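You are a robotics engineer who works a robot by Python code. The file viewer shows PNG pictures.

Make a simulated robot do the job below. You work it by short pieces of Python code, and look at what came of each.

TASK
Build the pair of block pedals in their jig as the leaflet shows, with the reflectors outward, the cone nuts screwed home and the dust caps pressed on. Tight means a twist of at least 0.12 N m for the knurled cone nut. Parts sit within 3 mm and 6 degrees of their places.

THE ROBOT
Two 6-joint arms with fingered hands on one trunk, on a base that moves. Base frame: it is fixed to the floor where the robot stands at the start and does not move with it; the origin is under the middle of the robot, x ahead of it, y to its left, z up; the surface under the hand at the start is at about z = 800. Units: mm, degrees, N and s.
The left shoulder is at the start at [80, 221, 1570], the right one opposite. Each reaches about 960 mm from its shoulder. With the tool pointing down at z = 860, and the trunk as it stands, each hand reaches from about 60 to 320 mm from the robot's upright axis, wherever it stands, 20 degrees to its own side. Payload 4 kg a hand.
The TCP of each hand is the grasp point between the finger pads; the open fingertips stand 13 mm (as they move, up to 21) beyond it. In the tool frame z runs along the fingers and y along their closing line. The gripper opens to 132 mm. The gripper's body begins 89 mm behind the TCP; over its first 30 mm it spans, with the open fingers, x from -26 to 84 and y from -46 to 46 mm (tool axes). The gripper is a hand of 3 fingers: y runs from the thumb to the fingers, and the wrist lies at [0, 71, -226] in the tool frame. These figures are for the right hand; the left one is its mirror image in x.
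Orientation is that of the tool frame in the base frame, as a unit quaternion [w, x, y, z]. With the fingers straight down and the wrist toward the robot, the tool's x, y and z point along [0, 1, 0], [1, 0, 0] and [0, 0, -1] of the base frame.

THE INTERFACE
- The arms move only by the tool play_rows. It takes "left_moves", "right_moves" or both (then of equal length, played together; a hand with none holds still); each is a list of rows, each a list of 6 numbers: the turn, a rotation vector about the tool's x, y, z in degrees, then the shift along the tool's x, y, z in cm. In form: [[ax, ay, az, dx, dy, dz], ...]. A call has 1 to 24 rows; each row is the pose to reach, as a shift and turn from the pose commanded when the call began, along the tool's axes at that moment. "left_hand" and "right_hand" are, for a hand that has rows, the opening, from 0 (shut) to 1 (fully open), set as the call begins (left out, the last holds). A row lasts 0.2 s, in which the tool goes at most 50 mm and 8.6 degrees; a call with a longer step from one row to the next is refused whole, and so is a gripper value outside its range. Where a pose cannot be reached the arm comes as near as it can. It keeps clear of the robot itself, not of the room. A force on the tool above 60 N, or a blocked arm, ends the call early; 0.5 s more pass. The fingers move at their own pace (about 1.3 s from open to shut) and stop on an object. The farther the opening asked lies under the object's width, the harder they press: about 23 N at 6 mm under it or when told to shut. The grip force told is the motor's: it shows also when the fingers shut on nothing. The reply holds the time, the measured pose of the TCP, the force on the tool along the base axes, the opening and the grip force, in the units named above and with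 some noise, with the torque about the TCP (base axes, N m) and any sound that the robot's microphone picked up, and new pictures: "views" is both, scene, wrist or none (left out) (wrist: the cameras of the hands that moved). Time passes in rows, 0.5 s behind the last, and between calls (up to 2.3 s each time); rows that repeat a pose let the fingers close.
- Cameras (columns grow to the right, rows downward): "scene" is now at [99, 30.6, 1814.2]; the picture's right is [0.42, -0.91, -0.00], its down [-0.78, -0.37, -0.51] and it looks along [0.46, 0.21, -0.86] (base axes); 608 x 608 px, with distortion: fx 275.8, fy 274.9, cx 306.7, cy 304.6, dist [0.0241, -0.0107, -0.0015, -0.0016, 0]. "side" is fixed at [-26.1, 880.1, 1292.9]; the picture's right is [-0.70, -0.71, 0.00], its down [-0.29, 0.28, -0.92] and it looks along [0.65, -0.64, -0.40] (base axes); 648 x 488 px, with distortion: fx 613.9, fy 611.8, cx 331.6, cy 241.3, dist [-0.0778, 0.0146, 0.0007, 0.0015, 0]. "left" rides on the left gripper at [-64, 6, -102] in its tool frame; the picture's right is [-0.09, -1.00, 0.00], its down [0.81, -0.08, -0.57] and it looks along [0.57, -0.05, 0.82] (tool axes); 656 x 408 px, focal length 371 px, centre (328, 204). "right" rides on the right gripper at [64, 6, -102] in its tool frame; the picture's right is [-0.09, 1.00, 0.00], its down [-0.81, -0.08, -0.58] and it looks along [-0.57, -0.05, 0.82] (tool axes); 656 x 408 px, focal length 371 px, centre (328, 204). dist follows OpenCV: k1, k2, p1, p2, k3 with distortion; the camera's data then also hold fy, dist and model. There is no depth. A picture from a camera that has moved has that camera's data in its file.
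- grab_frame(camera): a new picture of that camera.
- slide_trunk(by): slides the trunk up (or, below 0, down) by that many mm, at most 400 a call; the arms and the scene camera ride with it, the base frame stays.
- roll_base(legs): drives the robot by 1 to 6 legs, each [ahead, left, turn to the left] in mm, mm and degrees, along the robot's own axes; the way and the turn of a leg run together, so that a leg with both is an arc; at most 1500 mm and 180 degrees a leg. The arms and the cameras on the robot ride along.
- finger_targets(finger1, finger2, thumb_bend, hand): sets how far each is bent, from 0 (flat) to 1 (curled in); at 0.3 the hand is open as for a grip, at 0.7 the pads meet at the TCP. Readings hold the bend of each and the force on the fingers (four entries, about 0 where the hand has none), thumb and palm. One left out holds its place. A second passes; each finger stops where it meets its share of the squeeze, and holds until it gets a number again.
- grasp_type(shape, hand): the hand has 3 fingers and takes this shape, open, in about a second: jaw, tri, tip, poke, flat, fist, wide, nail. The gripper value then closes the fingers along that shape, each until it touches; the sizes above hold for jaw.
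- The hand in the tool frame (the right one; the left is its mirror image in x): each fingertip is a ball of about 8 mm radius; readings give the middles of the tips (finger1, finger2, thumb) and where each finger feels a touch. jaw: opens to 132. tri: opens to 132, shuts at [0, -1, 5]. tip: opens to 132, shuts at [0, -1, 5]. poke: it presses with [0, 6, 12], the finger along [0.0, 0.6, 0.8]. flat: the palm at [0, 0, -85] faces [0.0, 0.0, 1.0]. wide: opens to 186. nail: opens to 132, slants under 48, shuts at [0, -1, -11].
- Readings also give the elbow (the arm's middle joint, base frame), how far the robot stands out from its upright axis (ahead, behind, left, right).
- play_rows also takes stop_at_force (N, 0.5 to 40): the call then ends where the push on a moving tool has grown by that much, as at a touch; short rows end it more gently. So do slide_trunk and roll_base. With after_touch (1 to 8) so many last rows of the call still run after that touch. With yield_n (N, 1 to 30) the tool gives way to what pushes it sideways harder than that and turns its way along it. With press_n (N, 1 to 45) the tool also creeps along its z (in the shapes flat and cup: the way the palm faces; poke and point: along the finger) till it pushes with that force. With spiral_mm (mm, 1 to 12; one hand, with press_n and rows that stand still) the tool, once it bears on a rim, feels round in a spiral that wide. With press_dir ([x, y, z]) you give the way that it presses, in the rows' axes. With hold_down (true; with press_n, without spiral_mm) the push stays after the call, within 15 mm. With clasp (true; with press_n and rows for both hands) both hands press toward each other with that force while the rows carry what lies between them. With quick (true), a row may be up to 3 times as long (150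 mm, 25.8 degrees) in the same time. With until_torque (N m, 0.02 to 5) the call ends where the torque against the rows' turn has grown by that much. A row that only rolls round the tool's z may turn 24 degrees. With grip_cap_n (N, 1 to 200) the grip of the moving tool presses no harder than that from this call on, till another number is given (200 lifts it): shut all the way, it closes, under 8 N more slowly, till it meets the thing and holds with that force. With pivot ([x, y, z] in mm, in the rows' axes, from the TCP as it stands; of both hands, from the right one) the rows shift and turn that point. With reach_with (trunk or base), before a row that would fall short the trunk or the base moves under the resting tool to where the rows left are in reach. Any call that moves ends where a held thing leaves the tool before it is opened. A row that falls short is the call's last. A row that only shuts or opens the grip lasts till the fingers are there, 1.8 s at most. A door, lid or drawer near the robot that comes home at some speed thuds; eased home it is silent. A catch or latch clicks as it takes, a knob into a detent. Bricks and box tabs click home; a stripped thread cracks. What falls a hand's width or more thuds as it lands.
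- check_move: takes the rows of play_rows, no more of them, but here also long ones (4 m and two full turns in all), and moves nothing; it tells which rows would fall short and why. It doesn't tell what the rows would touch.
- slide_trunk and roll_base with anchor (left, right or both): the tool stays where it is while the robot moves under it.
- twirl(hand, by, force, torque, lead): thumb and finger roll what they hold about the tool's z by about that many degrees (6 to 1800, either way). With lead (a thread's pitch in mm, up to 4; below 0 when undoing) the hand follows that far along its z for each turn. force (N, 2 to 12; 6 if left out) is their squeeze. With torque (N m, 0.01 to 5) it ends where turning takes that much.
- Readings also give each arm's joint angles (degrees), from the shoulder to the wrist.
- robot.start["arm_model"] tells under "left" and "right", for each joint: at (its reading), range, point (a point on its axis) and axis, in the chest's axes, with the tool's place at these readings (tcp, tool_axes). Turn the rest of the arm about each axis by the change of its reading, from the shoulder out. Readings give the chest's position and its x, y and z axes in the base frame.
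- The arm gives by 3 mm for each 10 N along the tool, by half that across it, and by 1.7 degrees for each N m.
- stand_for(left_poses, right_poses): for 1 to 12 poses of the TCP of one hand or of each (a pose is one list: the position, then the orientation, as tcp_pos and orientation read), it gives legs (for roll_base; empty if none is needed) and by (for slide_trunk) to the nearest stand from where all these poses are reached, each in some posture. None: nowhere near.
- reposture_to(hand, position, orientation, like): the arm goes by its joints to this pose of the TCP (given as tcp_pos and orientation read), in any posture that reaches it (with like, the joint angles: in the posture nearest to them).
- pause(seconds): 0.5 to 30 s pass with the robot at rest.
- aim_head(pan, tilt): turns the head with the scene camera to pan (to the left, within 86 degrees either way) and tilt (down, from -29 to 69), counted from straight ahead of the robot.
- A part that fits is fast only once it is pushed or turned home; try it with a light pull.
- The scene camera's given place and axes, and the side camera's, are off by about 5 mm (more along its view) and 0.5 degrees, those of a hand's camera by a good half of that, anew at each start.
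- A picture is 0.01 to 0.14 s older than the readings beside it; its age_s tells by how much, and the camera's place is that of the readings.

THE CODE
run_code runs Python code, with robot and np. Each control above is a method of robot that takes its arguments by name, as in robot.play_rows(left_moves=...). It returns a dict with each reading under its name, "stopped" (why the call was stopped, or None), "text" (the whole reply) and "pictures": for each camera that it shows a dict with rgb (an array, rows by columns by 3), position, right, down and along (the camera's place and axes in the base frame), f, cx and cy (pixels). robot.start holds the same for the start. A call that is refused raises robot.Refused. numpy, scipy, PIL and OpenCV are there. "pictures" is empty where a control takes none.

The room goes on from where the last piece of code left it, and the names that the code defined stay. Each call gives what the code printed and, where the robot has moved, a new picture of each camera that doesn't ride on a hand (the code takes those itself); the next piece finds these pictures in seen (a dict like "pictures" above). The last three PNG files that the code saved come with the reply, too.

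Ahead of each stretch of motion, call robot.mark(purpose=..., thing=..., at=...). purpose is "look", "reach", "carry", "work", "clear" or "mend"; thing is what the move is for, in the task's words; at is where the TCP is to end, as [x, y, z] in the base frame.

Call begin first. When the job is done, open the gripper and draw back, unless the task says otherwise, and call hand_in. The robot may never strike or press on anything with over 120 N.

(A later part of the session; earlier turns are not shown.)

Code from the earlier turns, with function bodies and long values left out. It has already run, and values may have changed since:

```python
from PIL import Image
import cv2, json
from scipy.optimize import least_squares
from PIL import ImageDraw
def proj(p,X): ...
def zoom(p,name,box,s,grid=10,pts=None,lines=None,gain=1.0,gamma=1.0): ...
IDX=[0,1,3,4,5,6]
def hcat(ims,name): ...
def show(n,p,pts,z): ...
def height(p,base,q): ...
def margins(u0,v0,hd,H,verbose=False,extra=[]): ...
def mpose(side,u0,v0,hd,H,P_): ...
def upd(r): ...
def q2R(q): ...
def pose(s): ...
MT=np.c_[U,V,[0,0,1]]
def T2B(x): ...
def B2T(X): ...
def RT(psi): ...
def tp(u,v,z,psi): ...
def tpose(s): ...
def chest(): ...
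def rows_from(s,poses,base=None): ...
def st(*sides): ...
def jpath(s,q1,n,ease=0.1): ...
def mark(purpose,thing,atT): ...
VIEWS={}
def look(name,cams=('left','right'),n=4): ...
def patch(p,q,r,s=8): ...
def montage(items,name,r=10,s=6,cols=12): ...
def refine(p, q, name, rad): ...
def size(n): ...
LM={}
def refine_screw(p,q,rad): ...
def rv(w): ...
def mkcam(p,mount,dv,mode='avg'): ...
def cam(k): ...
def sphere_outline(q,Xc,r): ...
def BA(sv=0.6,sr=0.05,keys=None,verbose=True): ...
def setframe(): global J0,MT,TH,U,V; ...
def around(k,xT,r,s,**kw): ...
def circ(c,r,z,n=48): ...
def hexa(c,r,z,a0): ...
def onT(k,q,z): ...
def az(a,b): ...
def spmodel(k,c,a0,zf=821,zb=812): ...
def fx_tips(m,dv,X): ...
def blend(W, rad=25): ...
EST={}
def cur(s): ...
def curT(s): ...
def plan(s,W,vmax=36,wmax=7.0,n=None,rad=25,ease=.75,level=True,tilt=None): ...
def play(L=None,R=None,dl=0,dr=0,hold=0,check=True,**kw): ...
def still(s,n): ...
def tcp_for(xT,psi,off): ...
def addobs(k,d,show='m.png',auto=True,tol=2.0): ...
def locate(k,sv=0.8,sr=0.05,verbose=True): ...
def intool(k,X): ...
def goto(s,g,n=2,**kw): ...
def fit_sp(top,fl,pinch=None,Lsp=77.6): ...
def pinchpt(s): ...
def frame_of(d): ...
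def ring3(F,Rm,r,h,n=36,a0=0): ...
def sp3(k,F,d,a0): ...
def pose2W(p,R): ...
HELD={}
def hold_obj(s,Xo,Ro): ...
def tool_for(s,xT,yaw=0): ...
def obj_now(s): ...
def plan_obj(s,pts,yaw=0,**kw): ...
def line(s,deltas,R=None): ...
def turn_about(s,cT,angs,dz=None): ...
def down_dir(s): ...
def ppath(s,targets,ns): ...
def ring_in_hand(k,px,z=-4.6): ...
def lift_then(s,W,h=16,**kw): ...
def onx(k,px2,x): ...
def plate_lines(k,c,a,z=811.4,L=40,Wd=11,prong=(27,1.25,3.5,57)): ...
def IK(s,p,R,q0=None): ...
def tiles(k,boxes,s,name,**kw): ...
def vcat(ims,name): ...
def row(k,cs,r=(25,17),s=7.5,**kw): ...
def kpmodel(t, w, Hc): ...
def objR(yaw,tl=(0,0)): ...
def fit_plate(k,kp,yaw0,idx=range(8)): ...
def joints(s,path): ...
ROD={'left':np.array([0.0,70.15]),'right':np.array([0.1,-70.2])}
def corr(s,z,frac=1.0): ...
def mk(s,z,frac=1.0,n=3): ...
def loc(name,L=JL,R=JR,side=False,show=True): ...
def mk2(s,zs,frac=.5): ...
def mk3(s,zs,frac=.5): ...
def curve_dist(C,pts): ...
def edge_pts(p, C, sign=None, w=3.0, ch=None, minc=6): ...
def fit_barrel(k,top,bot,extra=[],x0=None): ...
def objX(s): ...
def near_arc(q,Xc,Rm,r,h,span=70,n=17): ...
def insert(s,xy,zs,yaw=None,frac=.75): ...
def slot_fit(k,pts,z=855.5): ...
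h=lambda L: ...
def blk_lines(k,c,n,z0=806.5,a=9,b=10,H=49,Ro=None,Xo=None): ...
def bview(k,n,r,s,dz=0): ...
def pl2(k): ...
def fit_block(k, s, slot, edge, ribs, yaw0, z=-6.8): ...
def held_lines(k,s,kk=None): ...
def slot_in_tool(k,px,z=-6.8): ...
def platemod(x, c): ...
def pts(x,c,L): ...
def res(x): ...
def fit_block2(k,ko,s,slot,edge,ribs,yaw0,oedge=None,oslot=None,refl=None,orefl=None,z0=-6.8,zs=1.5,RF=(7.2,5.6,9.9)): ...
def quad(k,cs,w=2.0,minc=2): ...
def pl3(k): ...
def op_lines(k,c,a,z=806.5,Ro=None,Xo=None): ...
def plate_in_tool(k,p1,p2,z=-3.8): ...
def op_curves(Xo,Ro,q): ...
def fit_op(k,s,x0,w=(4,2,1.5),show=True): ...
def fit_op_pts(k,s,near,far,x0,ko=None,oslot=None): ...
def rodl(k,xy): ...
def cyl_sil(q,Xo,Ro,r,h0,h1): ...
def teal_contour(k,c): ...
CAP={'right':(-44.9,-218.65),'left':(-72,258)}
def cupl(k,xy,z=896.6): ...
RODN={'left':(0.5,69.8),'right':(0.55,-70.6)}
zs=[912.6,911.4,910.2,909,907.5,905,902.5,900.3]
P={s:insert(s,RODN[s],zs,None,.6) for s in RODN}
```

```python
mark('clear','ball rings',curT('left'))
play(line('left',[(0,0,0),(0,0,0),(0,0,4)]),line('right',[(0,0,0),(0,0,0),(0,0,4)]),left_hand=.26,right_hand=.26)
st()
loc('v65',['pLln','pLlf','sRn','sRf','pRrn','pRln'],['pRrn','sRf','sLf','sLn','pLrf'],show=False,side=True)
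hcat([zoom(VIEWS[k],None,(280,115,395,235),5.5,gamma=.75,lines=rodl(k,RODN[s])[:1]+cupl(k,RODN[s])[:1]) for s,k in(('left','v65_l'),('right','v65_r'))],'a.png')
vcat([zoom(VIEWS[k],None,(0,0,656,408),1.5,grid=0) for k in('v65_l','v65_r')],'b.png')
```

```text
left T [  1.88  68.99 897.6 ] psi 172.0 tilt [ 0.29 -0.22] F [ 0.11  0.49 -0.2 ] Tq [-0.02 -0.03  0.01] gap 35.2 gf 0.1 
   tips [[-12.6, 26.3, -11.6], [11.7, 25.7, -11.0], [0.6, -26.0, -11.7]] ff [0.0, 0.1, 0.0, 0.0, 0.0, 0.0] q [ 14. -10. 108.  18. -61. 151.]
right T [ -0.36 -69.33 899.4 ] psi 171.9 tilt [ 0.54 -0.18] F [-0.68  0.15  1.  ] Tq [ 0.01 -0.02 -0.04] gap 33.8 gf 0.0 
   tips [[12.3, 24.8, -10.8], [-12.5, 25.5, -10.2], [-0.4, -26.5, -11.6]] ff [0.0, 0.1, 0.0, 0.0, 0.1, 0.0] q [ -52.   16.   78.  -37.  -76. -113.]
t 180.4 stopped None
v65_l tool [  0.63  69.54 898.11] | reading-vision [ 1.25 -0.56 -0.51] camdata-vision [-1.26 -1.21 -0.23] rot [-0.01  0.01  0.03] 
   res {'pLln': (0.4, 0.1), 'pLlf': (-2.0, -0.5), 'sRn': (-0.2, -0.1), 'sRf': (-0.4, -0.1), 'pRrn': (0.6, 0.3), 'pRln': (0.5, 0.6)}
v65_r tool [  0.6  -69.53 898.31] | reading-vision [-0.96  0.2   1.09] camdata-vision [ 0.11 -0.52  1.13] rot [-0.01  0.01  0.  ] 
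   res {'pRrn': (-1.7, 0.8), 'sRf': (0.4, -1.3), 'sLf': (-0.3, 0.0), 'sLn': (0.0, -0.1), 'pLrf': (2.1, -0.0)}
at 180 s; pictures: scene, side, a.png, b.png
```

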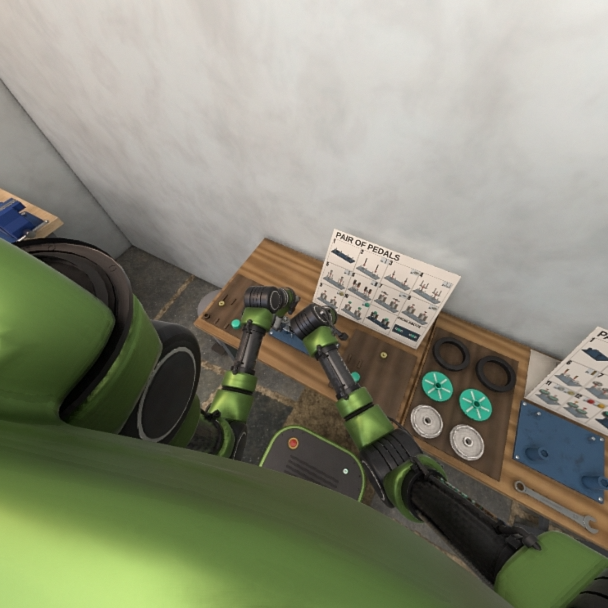

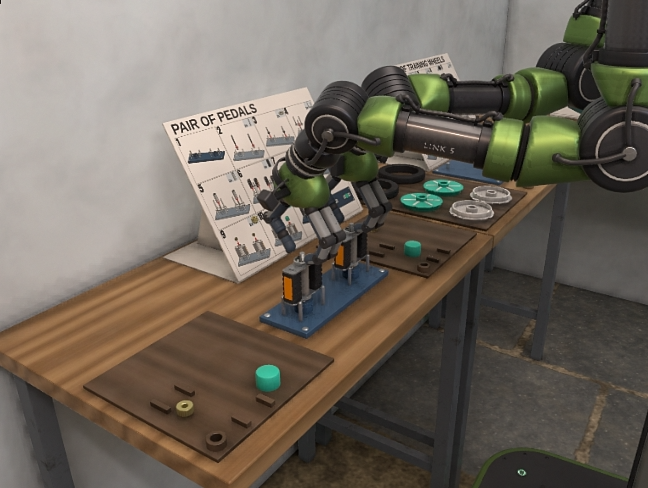

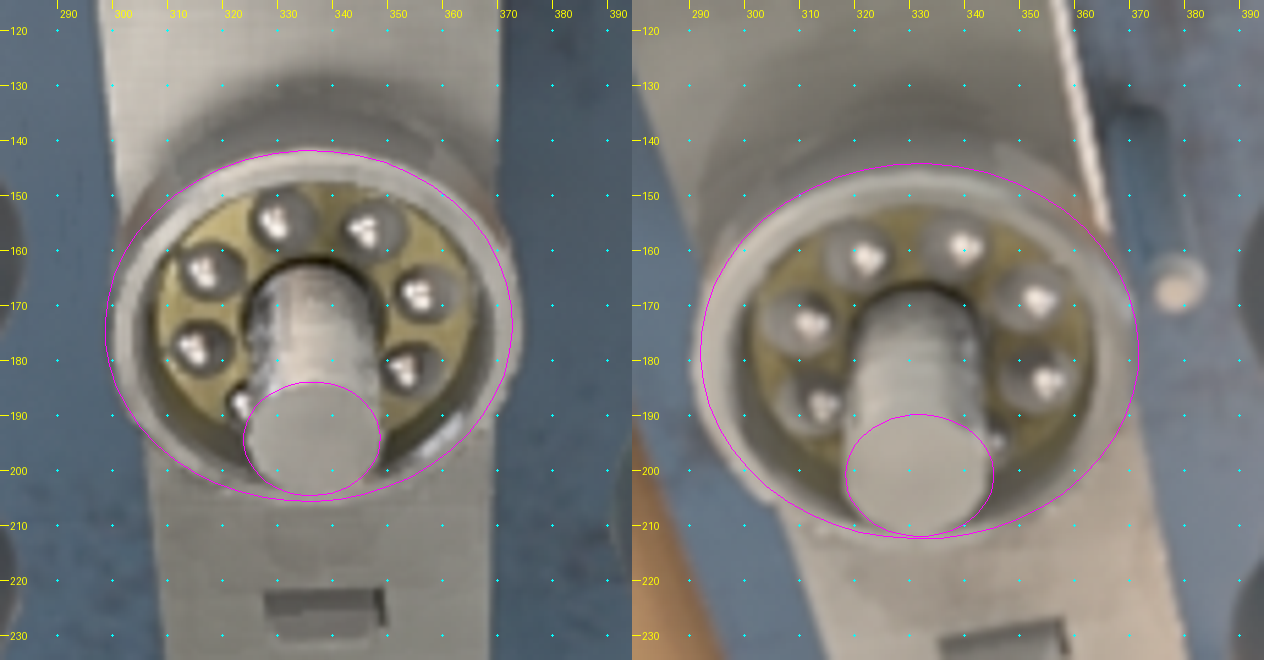

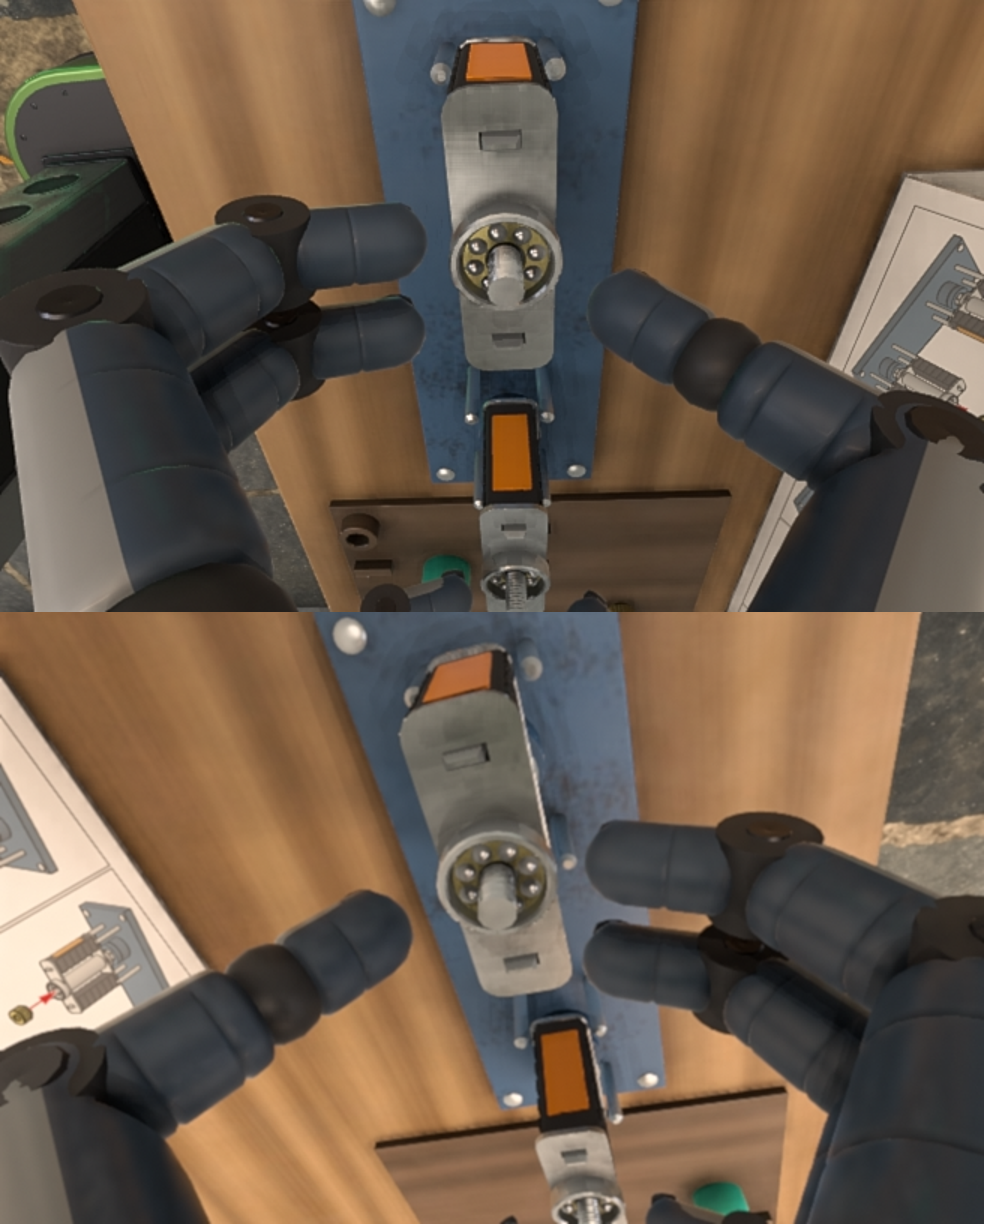

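```python
a=zoom(VIEWS['v46_l'],None,(510,90,656,290),5,grid=0).rotate(110,expand=True,resample=Image.BICUBIC)
a.save('a.png')
hcat([zoom(VIEWS['v50_r'],None,(370,285,430,345),8,grid=0),zoom(VIEWS['v43_r'],None,(410,0,480,55),8,grid=0),zoom(VIEWS['v65_side'],None,(168,392,202,424),14,grid=0)],'b.png')
ts=[k for k in VIEWS if k.endswith(('_l','_r'))]
for k in ts:
    q=cam(k)
    for n in('nutL','nutR'):
        p=proj(q,LM[n]); d=(LM[n]-q['position']); 
        if 20<p[0]<636 and 20<p[1]<388 and d@q['along']>0 and np.linalg.norm(d)<230: print(k,n,np.round(p),round(np.linalg.norm(d)),round(np.degrees(np.arcsin(-d[2]/np.linalg.norm(d)))))
```

```text
v4_l nutL [475. 143.] 199 57
v5_l nutL [476. 144.] 198 57
v15_r nutR [114. 340.] 213 30
v16_r nutR [ 93. 377.] 203 25
v17_r nutR [ 92. 378.] 202 25
v21_l nutL [114.  34.] 212 60
v21_r nutR [201. 124.] 202 61
v22_r nutR [253. 300.] 163 39
v23_r nutR [258. 295.] 165 40
v24_r nutR [262. 277.] 172 43
v25_l nutL [105.  27.] 206 60
v25_r nutR [234. 229.] 181 49
v31_r nutR [154. 132.] 158 56
v32_r nutR [151. 125.] 156 56
v44_r nutR [468.  35.] 142 68
v45_r nutR [468.  36.] 142 68
v50_r nutR [399. 323.] 181 37
v51_r nutR [405. 363.] 170 31
v52_r nutR [405. 365.] 169 31
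v53_r nutR [395. 324.] 180 36
at 180 s; pictures: a.png, b.png
```

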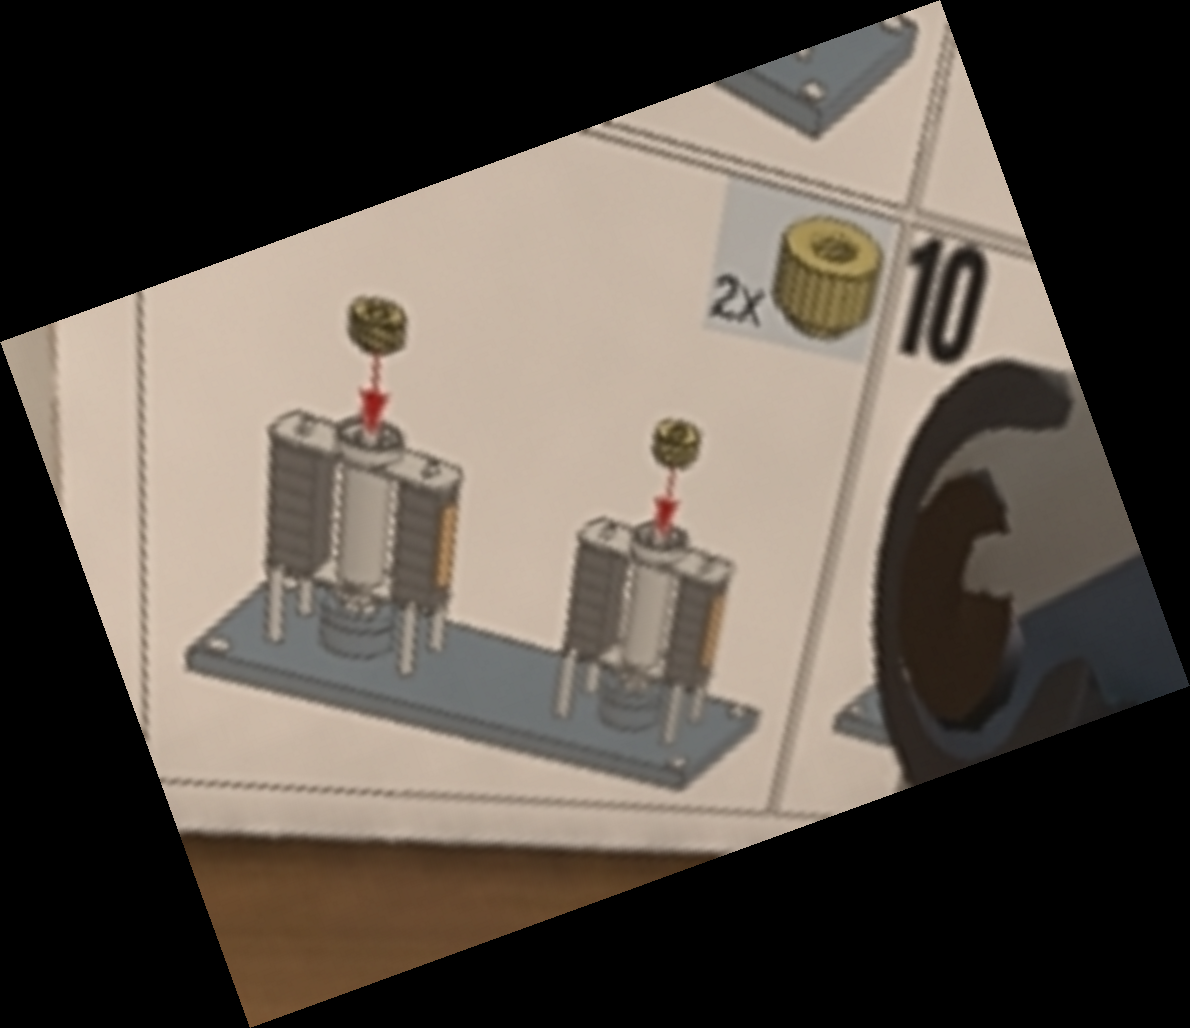

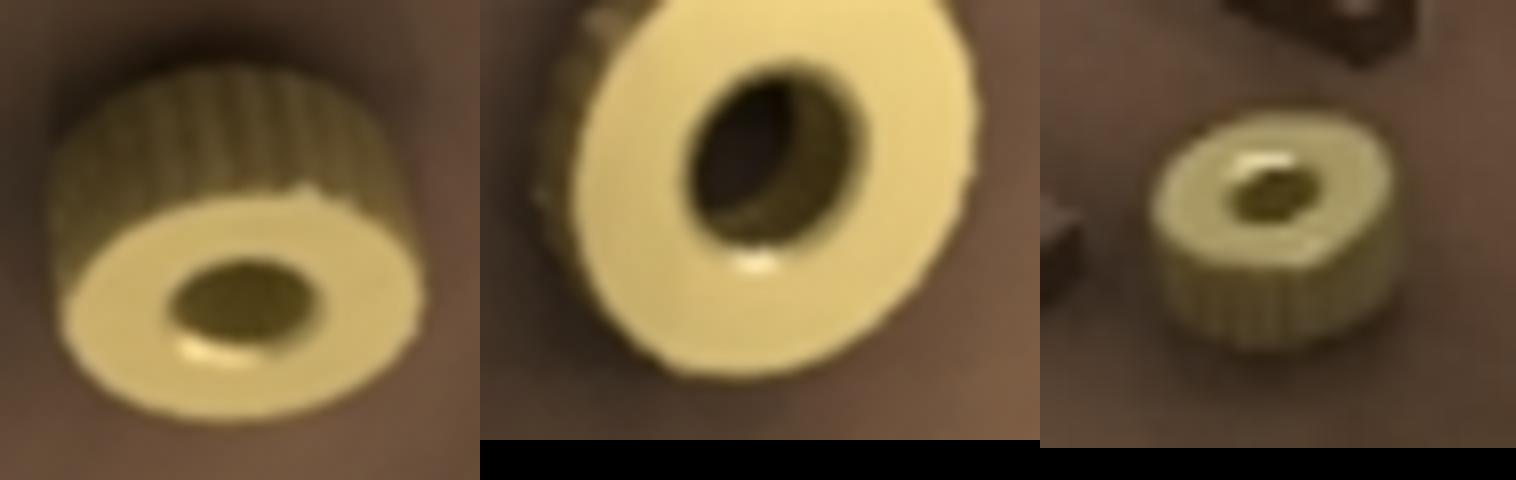

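```python
def top_circle(k,c0,r0,z0,w=3):
    q=cam(k); E=edge_pts(VIEWS[k],proj(q,circ(c0,r0,z0,40)),w=w); return E
ks=['v50_r','v44_r','v31_r','v22_r','v52_r','v25_r']
x=np.array([75.5,-277.4,10.3,818.5])
for it in range(3):
    Es={k:top_circle(k,x[:2],x[2],x[3],w=(4,2.5,2)[it]) for k in ks}
    r_=least_squares(lambda x:np.concatenate([curve_dist(proj(cam(k),circ(x[:2],x[2],x[3],72)),E) for k,E in Es.items()]),x,loss='soft_l1',f_scale=.5); x=r_.x
print(x)
hcat([around(k,(x[0],x[1],813),36,6,grid=0,gamma=.7,lines=[proj(cam(k),circ(x[:2],x[2],x[3]))]+[near_arc(cam(k),T2B([x[0],x[1],806.5]),MT,r,h,span=90) for r,h in((x[2],2),(7,0))]) for k in('v50_r','v52_r','v22_r')],'a.png')
# ring height in the cups from the ball circle
for k,s,ps in(('v65_l','left',[(331,154),(347.5,156),(357.3,167.7),(354.5,181.5),(316.7,178),(318.5,163.5)]),('v65_r','right',[(321.3,160.5),(338.5,158.7),(352.3,168.3),(353.5,183),(312.3,187.7),(309.7,172.5)])):
    q=cam(k); r_=least_squares(lambda x:curve_dist(proj(q,circ(RODN[s],x[0],x[1],72)),ps),[7.3,894]); print(k,r_.x,np.round(r_.fun,1))
zoom(VIEWS['v17_r'],'b.png',(60,350,130,408),12,grid=0,gamma=.6)
```

```text
[  75.57 -277.01   10.08  817.83]
v65_l [  7.46 894.5 ] [ 0.1  0.6  1.1  0.8 -1.2 -1.4]
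v65_r [  7.43 895.16] [-0.3  0.1  0.3 -0.1 -0.   0. ]
at 180 s; pictures: a.png, b.png
```

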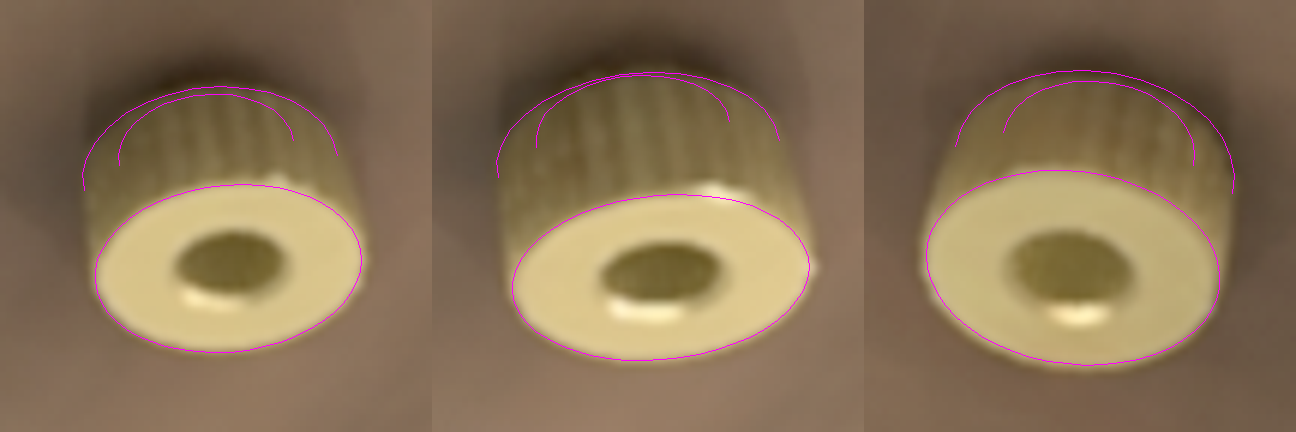

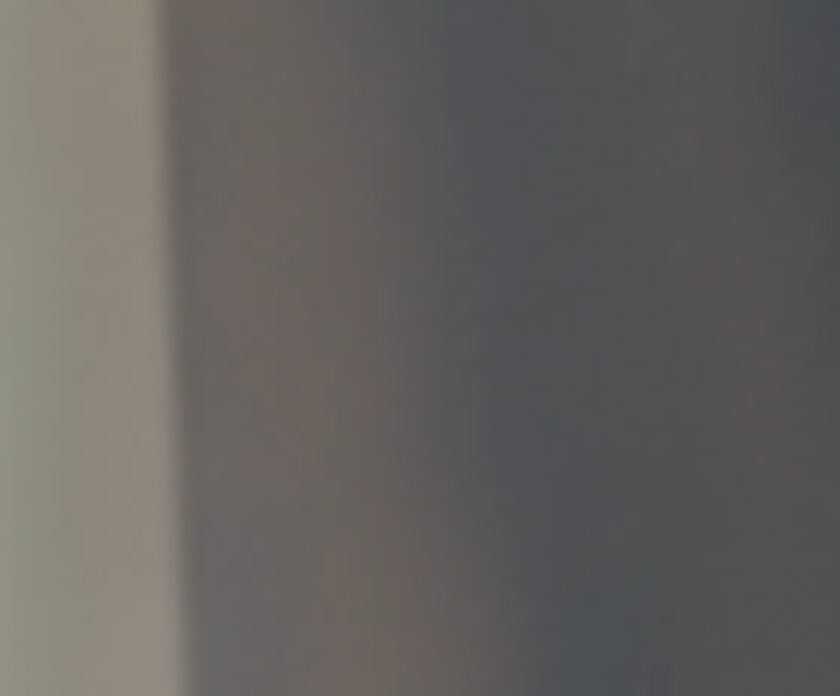

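```python
def topview(k,c,r=70,s=5,z=811):
    q=cam(k); n=int(2*r*s); jj,ii=np.meshgrid(np.arange(n),np.arange(n))
    U=c[0]+r-ii/s; V=c[1]+r-jj/s; X_=np.c_[U.ravel(),V.ravel(),np.zeros(U.size)]@MT.T+T2B([0,0,z]); px=proj(q,X_).astype(np.float32)
    im=Image.fromarray(cv2.remap(VIEWS[k]['rgb'],px[:,0].reshape(n,n),px[:,1].reshape(n,n),cv2.INTER_CUBIC)); d=ImageDraw.Draw(im)
    for a in range(-60,61,20):
        d.text((2,(r-a)*s),'u%d'%(c[0]+a),fill=(255,255,0)); d.text(((r-a)*s,2),'v%d'%(c[1]+a),fill=(255,255,0))
    return im
hcat([topview('v4_l',(-23,348),r=65),topview('v65_side',(-23,348),r=65)],'a.png')
hcat([topview('v50_r',(75,-277),r=65),topview('v65_side',(-60,270),r=65)],'b.png')
NUT={'left':(-23.1,348.1),'right':(75.55,-277.1)}
for s in NUT:
    for psi in(120,135,150,165,180):
        q,ok=IK(s,T2B([*NUT[s],803]),RT(psi)); print(s,psi,np.round(q[IDX]),ok)
for s in NUT:
    for psi in(60,75,90,105,120,180,195,210,225):
        q,ok=IK(s,T2B([*RODN[s],906]),RT(psi)); print(s,'jig',psi,np.round(q[IDX]),ok)
```

```text
left 120 [ 51.  29.  40.  36. -89.  59.] True
left 135 [ 51.  25.  48.  40. -83.  72.] True
left 150 [ 51.  21.  54.  41. -75.  85.] True
left 165 [ 51.  17.  60.  41. -66.  98.] True
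left 180 [ 50.  14.  64.  37. -58. 113.] True
right 120 [-29.  14.  64. -40. -82. -81.] True
right 135 [-28.  11.  68. -41. -73. -93.] True
right 150 [ -28.    8.   72.  -39.  -64. -107.] True
right 165 [ -26.    6.   75.  -33.  -55. -123.] True
right 180 [ -24.    4.   77.  -23.  -47. -142.] True
left jig 60 [  17.    8.   91.   31. -115.   53.] False
left jig 75 [  18.    5.   93.   36. -115.   66.] False
left jig 90 [  20.    3.   96.   39. -111.   78.] True
left jig 105 [  20.    0.   99.   41. -102.   89.] True
left jig 120 [ 20.  -3. 102.  40. -93. 101.] True
left jig 180 [ 13. -11. 110.  11. -61. 162.] True
left jig 195 [  9. -11. 110.  -2. -59. 172.] False
left jig 210 [  6.  -9. 109. -15. -64. 172.] False
left jig 225 [  3.  -5. 107. -25. -71. 172.] False
right jig 60 [ -46.   37.   47.   -8. -115.  -13.] False
right jig 75 [ -48.   35.   49.  -18. -115.  -28.] False
right jig 90 [ -50.   33.   53.  -26. -115.  -43.] False
right jig 105 [ -51.   30.   57.  -32. -112.  -57.] True
right jig 120 [ -52.   27.   62.  -37. -105.  -70.] True
right jig 180 [ -51.   14.   81.  -33.  -72. -122.] True
right jig 195 [ -50.   12.   84.  -26.  -65. -138.] True
right jig 210 [ -48.   11.   86.  -15.  -59. -156.] True
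right jig 225 [ -45.   10.   86.   -2.  -57. -172.] False
at 180 s; pictures: a.png, b.png
```

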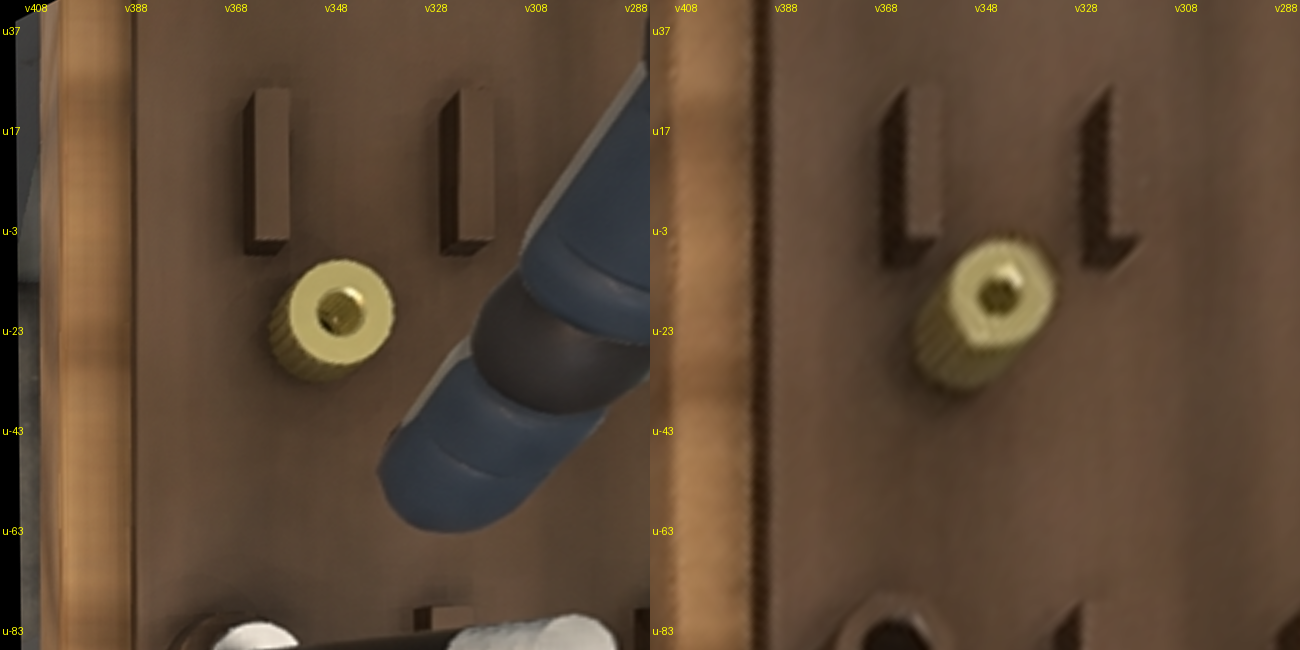

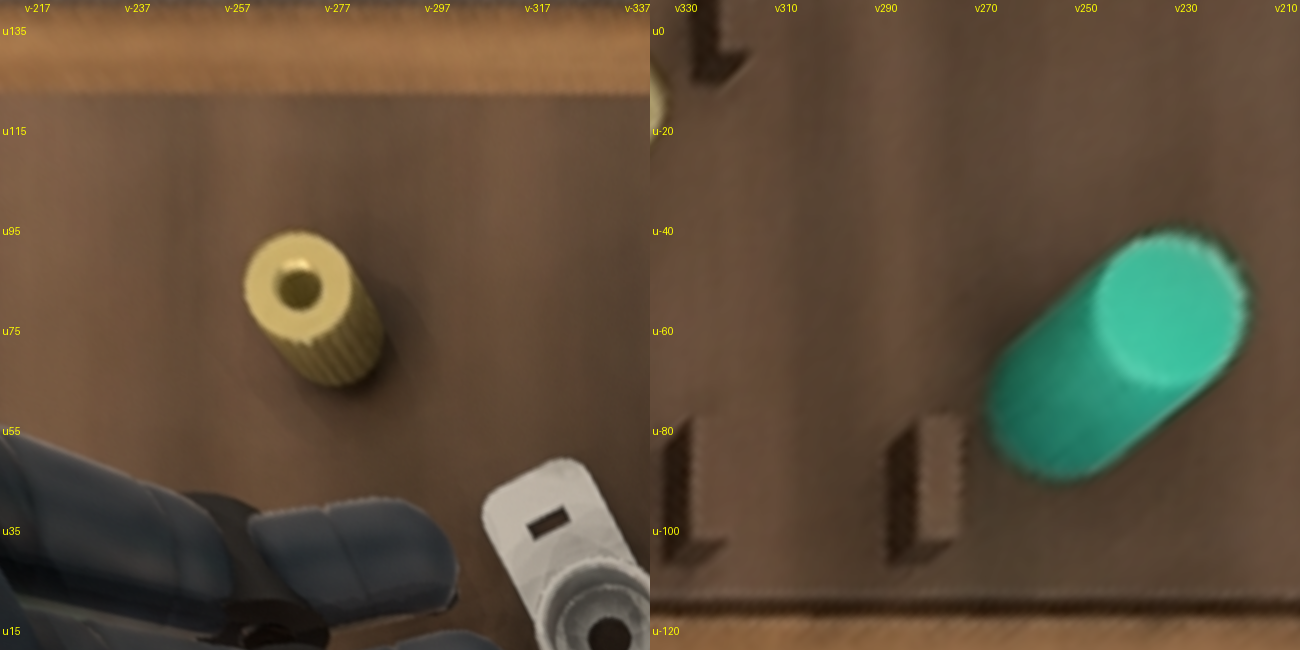

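```python
gL=tcp_for((*NUT['left'],828),165,(0,2.2,0)); gR=tcp_for((*NUT['right'],828),165,(0,2.2,0))
cl,cr=curT('left'),curT('right')
PL=plan('left',[(cl[0],cl[1],926,cl[3]),(-8,170,915,169),(gL[0],gL[1]-8,858,165),gL],n=13,rad=30)
PR=plan('right',[(cr[0],cr[1],926,cr[3]),(30,-150,915,169),(gR[0]-3,gR[1]+6,858,165),gR],n=13,rad=30)
for P in(PL,PR): print(np.round([B2T(p) for p,R in P]).tolist())
mark('reach','cone nuts',gL)
play(PL,PR)
st()
look('v66',['left','right','side'])
def nutl(k,c,z=817.8): return [proj(cam(k),circ(c,10.1,z)),proj(cam(k),circ(c,4.3,z))]
vcat([zoom(VIEWS[k],None,(0,0,656,408),2,grid=0,lines=nutl(k,NUT[s])) for s,k in(('left','v66_l'),('right','v66_r'))],'a.png')
zoom(VIEWS['v66_side'],'c.png',(270,205,390,335),8,grid=0,gamma=.7)
```

```text
[[1.0, 70.0, 903.0], [1.0, 71.0, 917.0], [-1.0, 92.0, 923.0], [-4.0, 124.0, 920.0], [-7.0, 160.0, 915.0], [-10.0, 195.0, 907.0], [-12.0, 229.0, 895.0], [-15.0, 263.0, 884.0], [-18.0, 297.0, 872.0], [-20.0, 327.0, 861.0], [-21.0, 343.0, 845.0], [-21.0, 346.0, 832.0], [-21.0, 348.0, 828.0]]
[[1.0, -70.0, 902.0], [1.0, -70.0, 914.0], [6.0, -84.0, 923.0], [15.0, -109.0, 921.0], [25.0, -137.0, 916.0], [35.0, -165.0, 908.0], [45.0, -191.0, 896.0], [55.0, -218.0, 883.0], [64.0, -244.0, 871.0], [72.0, -265.0, 858.0], [76.0, -275.0, 843.0], [77.0, -277.0, 832.0], [78.0, -278.0, 828.0]]
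left T [-20.7  347.46 827.9 ] psi 165.1 tilt [ 0.06 -0.1 ] F [-0.37  0.18 -0.1 ] Tq [-0.01  0.   -0.02] gap 35.1 gf 0.0 
   tips [[-12.6, 26.3, -11.6], [11.7, 25.7, -11.0], [0.6, -26.0, -11.7]] ff [0.0, 0.1, 0.1, 0.0, 0.0, 0.0] q [ 51.  16.  66.  40. -70. 101.]
right T [  76.53 -278.31  830.1 ] psi 164.9 tilt [0.2  0.12] F [-0.19  0.55 -0.6 ] Tq [-0.02  0.02  0.02] gap 33.8 gf 0.2 
   tips [[12.3, 24.8, -10.8], [-12.5, 25.5, -10.2], [-0.4, -26.5, -11.6]] ff [0.1, 0.1, 0.0, 0.0, 0.0, 0.0] q [ -26.    4.   81.  -32.  -58. -126.]
t 183.8 stopped None
at 184 s; pictures: scene, side, a.png, c.png
```

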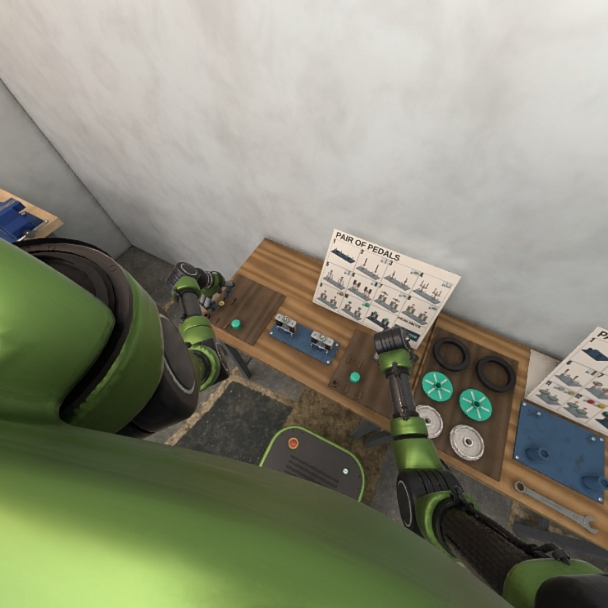

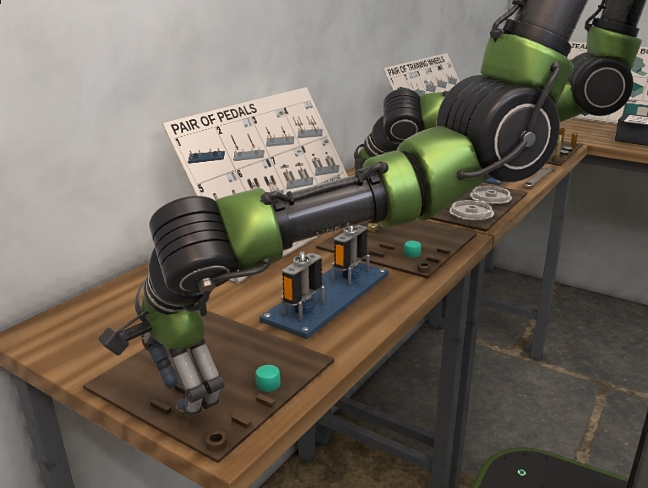

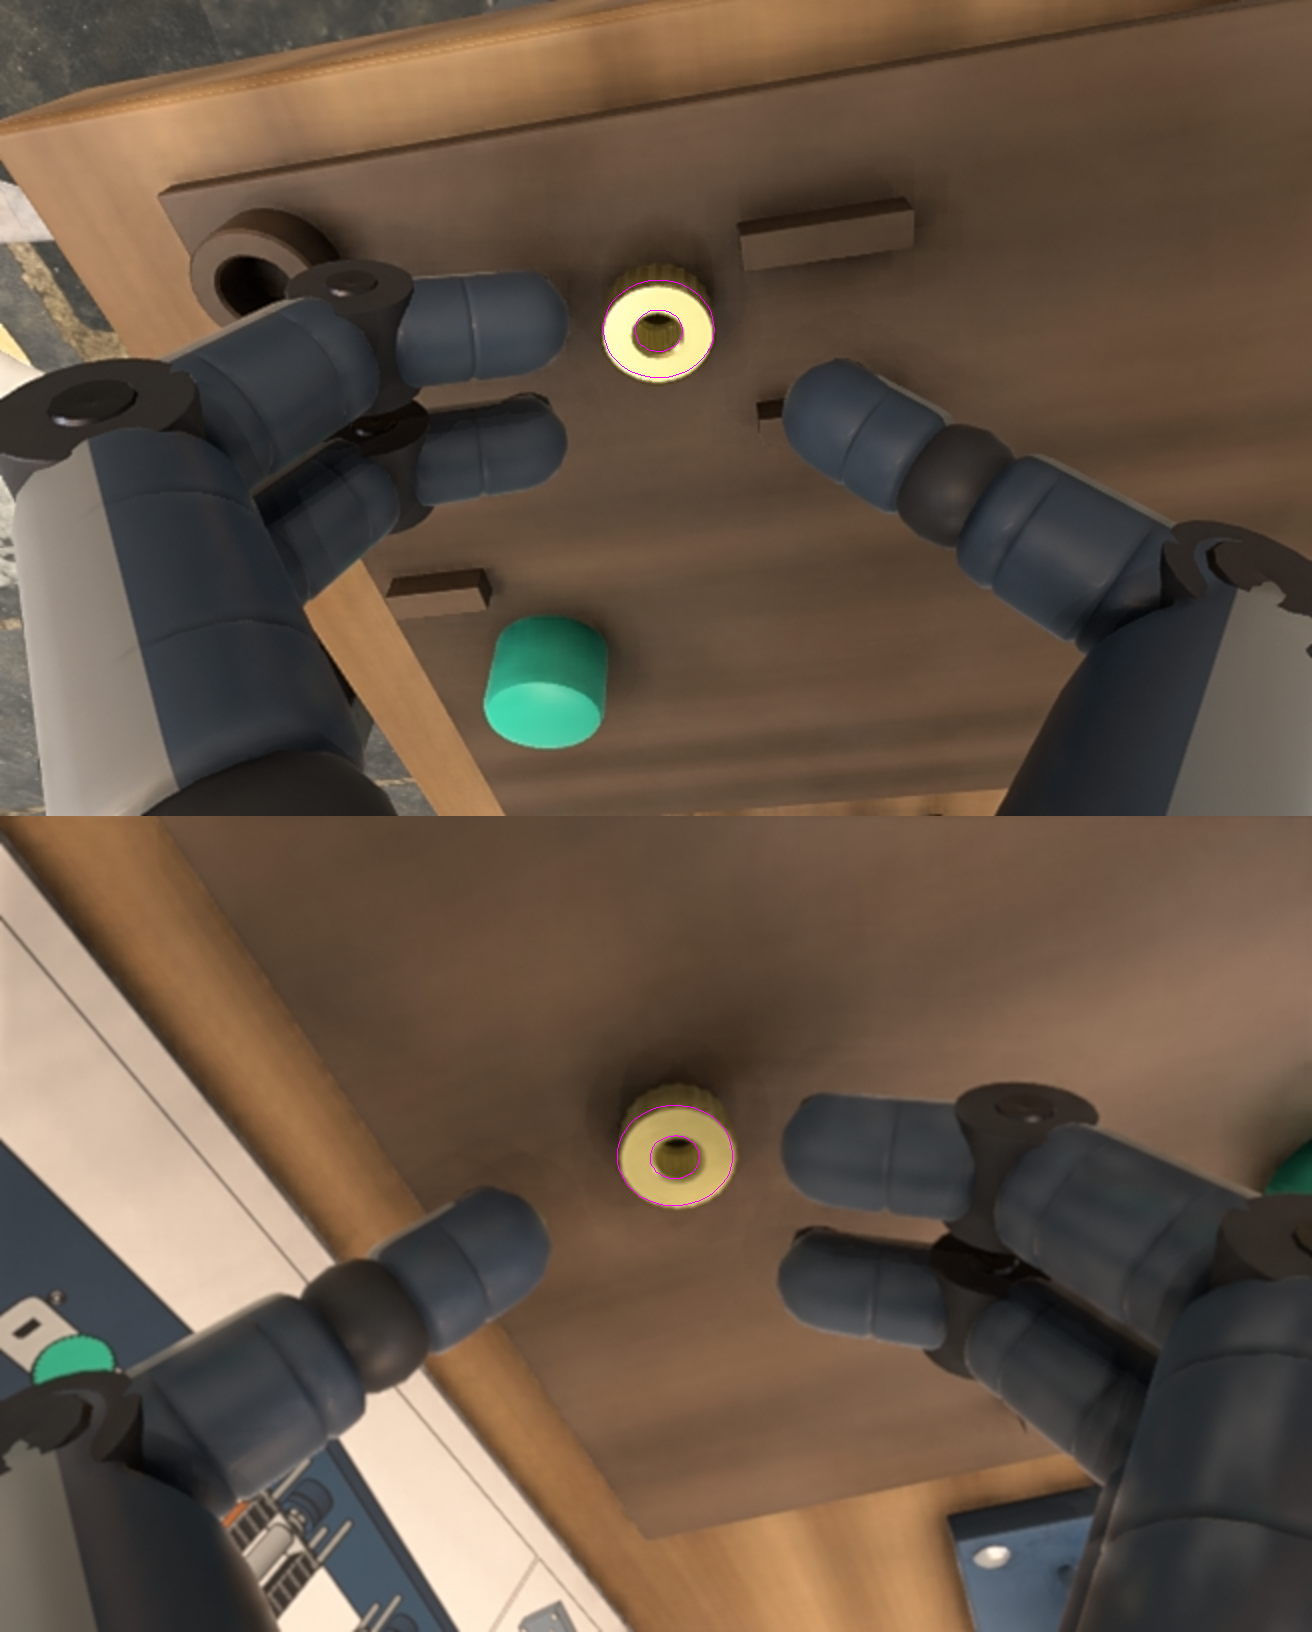

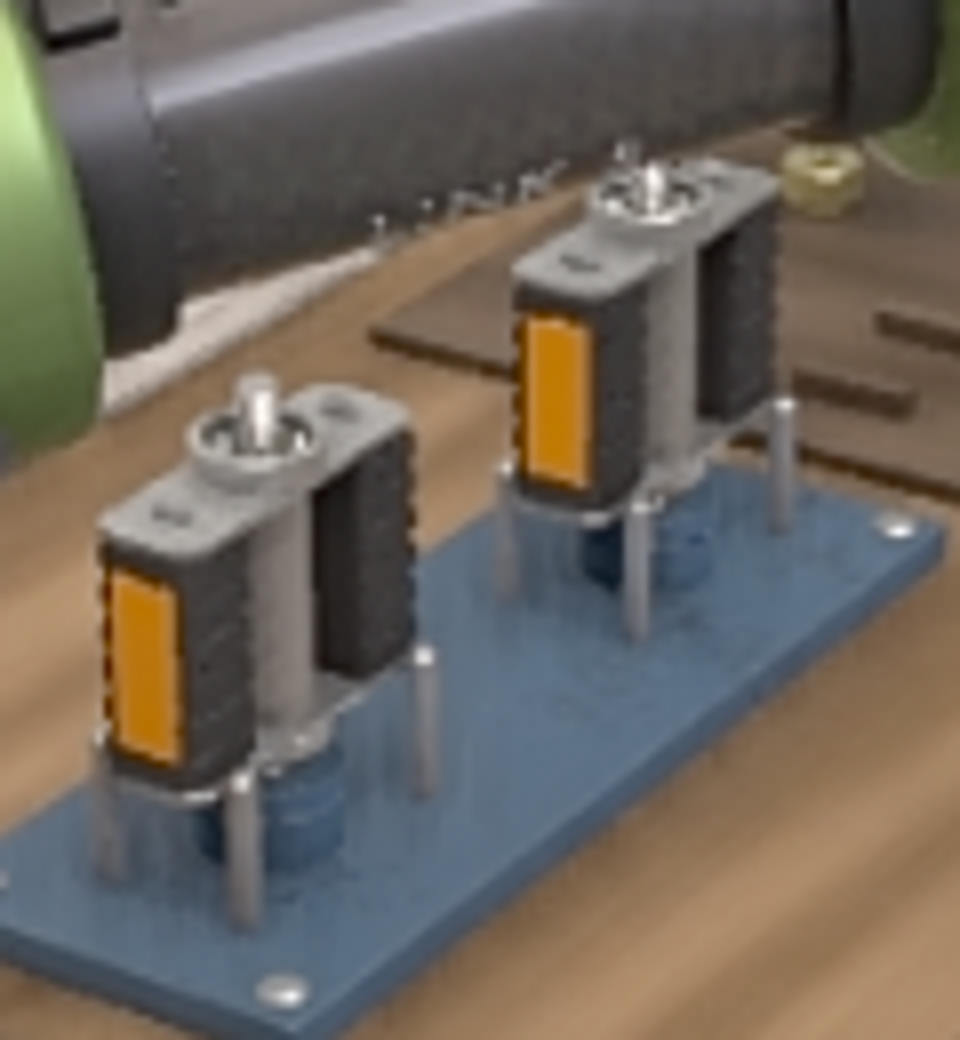

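```python
def circ_in_tool(k,x0,r=10.1,w=(5,2.5,1.5),arcs=None,zs=1.5,tilt=False,minc=5):
    q=cam(k); t,R=q['tool']; x=np.r_[x0[:3],0,0] if len(x0)==3 else np.array(x0,float); xs=x.copy()
    def C(x,a=None,n=72):
        Rm=rv(np.radians([x[3],x[4],0])); a=np.linspace(0,360,n+1) if a is None else a; a=np.radians(a)
        return proj(q,t+(x[:3]+np.c_[r*np.cos(a),r*np.sin(a),0*a]@Rm.T)@R.T)
    for w_ in w:
        E=np.concatenate([edge_pts(VIEWS[k],C(x,np.arange(a,b+.1,5.)),w=w_,minc=minc).reshape(-1,2) for a,b in(arcs or[(0,360)])])
        r_=least_squares(lambda x:np.r_[curve_dist(C(x),E),(x[2]-xs[2])/zs,(x[3:]-xs[3:])/(4 if tilt else .01)],x,loss='soft_l1',f_scale=.5); x=r_.x
    print(k,np.round(x,2),'rms',np.sqrt(np.mean(r_.fun**2)).round(2)); return x,C(x)
NT={}; ims=[]
for s,k in(('left','v66_l'),('right','v66_r')):
    x,C=circ_in_tool(k,intool(k,T2B([*NUT[s],817.8]))); NT[s]=x[:3]; ims.append(zoom(VIEWS[k],None,(290,120,380,205),7,lines=[C]))
hcat(ims,'a.png')
C=teal_contour('v66_l',(273,350)); q=cam('v66_l')
r_=least_squares(lambda x:curve_dist(cyl_sil(q,T2B([x[0],x[1],806.5]),MT,x[2],0,x[3]),C),[-72,255,15,20],loss='soft_l1'); print(r_.x,np.abs(r_.fun).mean())
CAP['left']=tuple(r_.x[:2])
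```

```text
v66_l [ 1.87  2.53 10.42 -0.   -0.  ] rms 0.16
v66_r [-2.57  2.07 13.12  0.    0.  ] rms 0.16
[-70.43 242.9   15.71  30.63] 5.577410592411771
at 184 s; pictures: a.png
```

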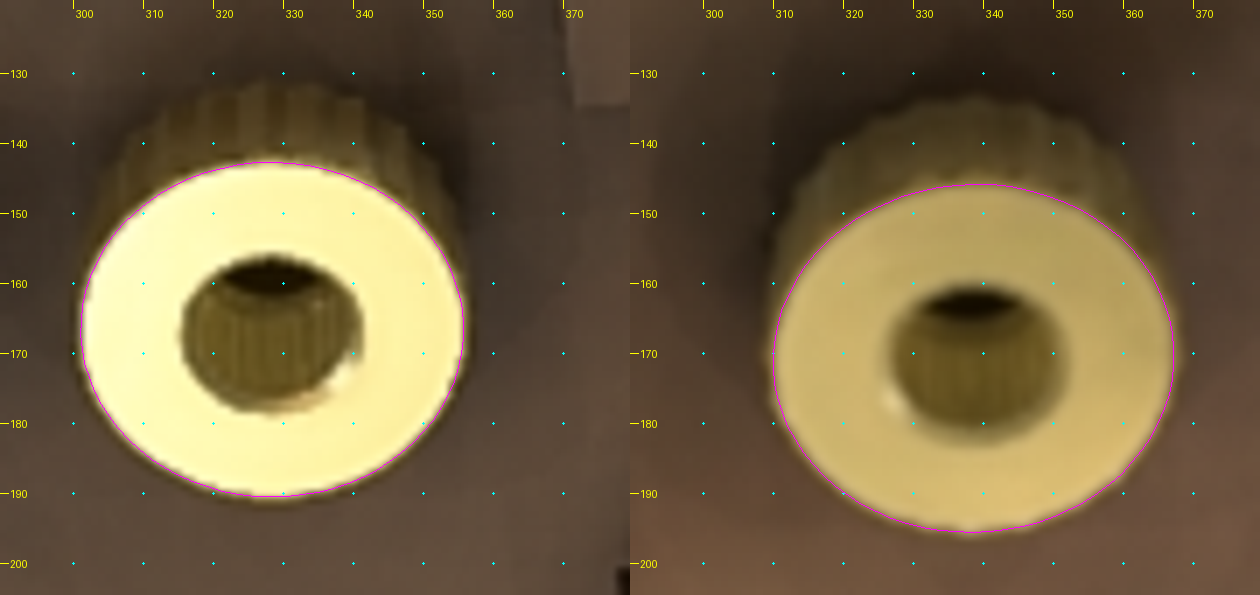

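```python
EST.clear()
def toolmove(s,d,n):
    t,R=cur(s); return ppath(s,[(t+R@np.array(d,float),RT(curT(s)[3]))],[n])
mark('reach','cone nuts',(*gL[:2],804))
play(toolmove('left',(1.3,0.2,10.4+12.3),3),toolmove('right',(-1.5,-0.1,11.8+12.3),3),left_hand=.235,right_hand=.235)
play(still('left',3),still('right',3),press_n=3)
st(); look('v67')
ims=[]
for s,k in(('left','v67_l'),('right','v67_r')):
    x,C=circ_in_tool(k,(0,2.3,-13.8),w=(8,4,2),zs=.7); NT[s]=x[:3]; ims.append(zoom(VIEWS[k],None,(250,130,420,270),3.8,lines=[C]))
hcat(ims,'a.png')
```

```text
left T [-21.47 347.22 803.2 ] psi 165.1 tilt [ 0.22 -0.14] F [-1.11 -0.88  2.9 ] Tq [-0.02 -0.08 -0.02] gap 31.7 gf 0.1 
   tips [[-12.2, 24.1, -11.2], [12.1, 24.7, -10.6], [0.7, -23.9, -12.2]] ff [0.0, 0.0, 0.0, 0.0, 3.1, 0.1] q [ 51.  17.  60.  41. -66.  98.]
right T [  77.89 -277.28  804.4 ] psi 164.9 tilt [0. 0.] F [0.31 0.03 3.5 ] Tq [-0.01 -0.09  0.01] gap 30.9 gf 0.0 
   tips [[12.0, 23.8, -10.1], [-11.5, 23.3, -10.1], [-0.3, -24.2, -11.5]] ff [0.1, 0.1, 0.1, 0.0, 4.1, 0.0] q [ -26.    6.   75.  -33.  -54. -123.]
t 186.2 stopped None
v67_l [  0.85   1.73 -12.91  -0.    -0.  ] rms 0.2
v67_r [ -0.79   2.9  -13.45  -0.     0.  ] rms 0.17
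at 186 s; pictures: scene, side, a.png
```

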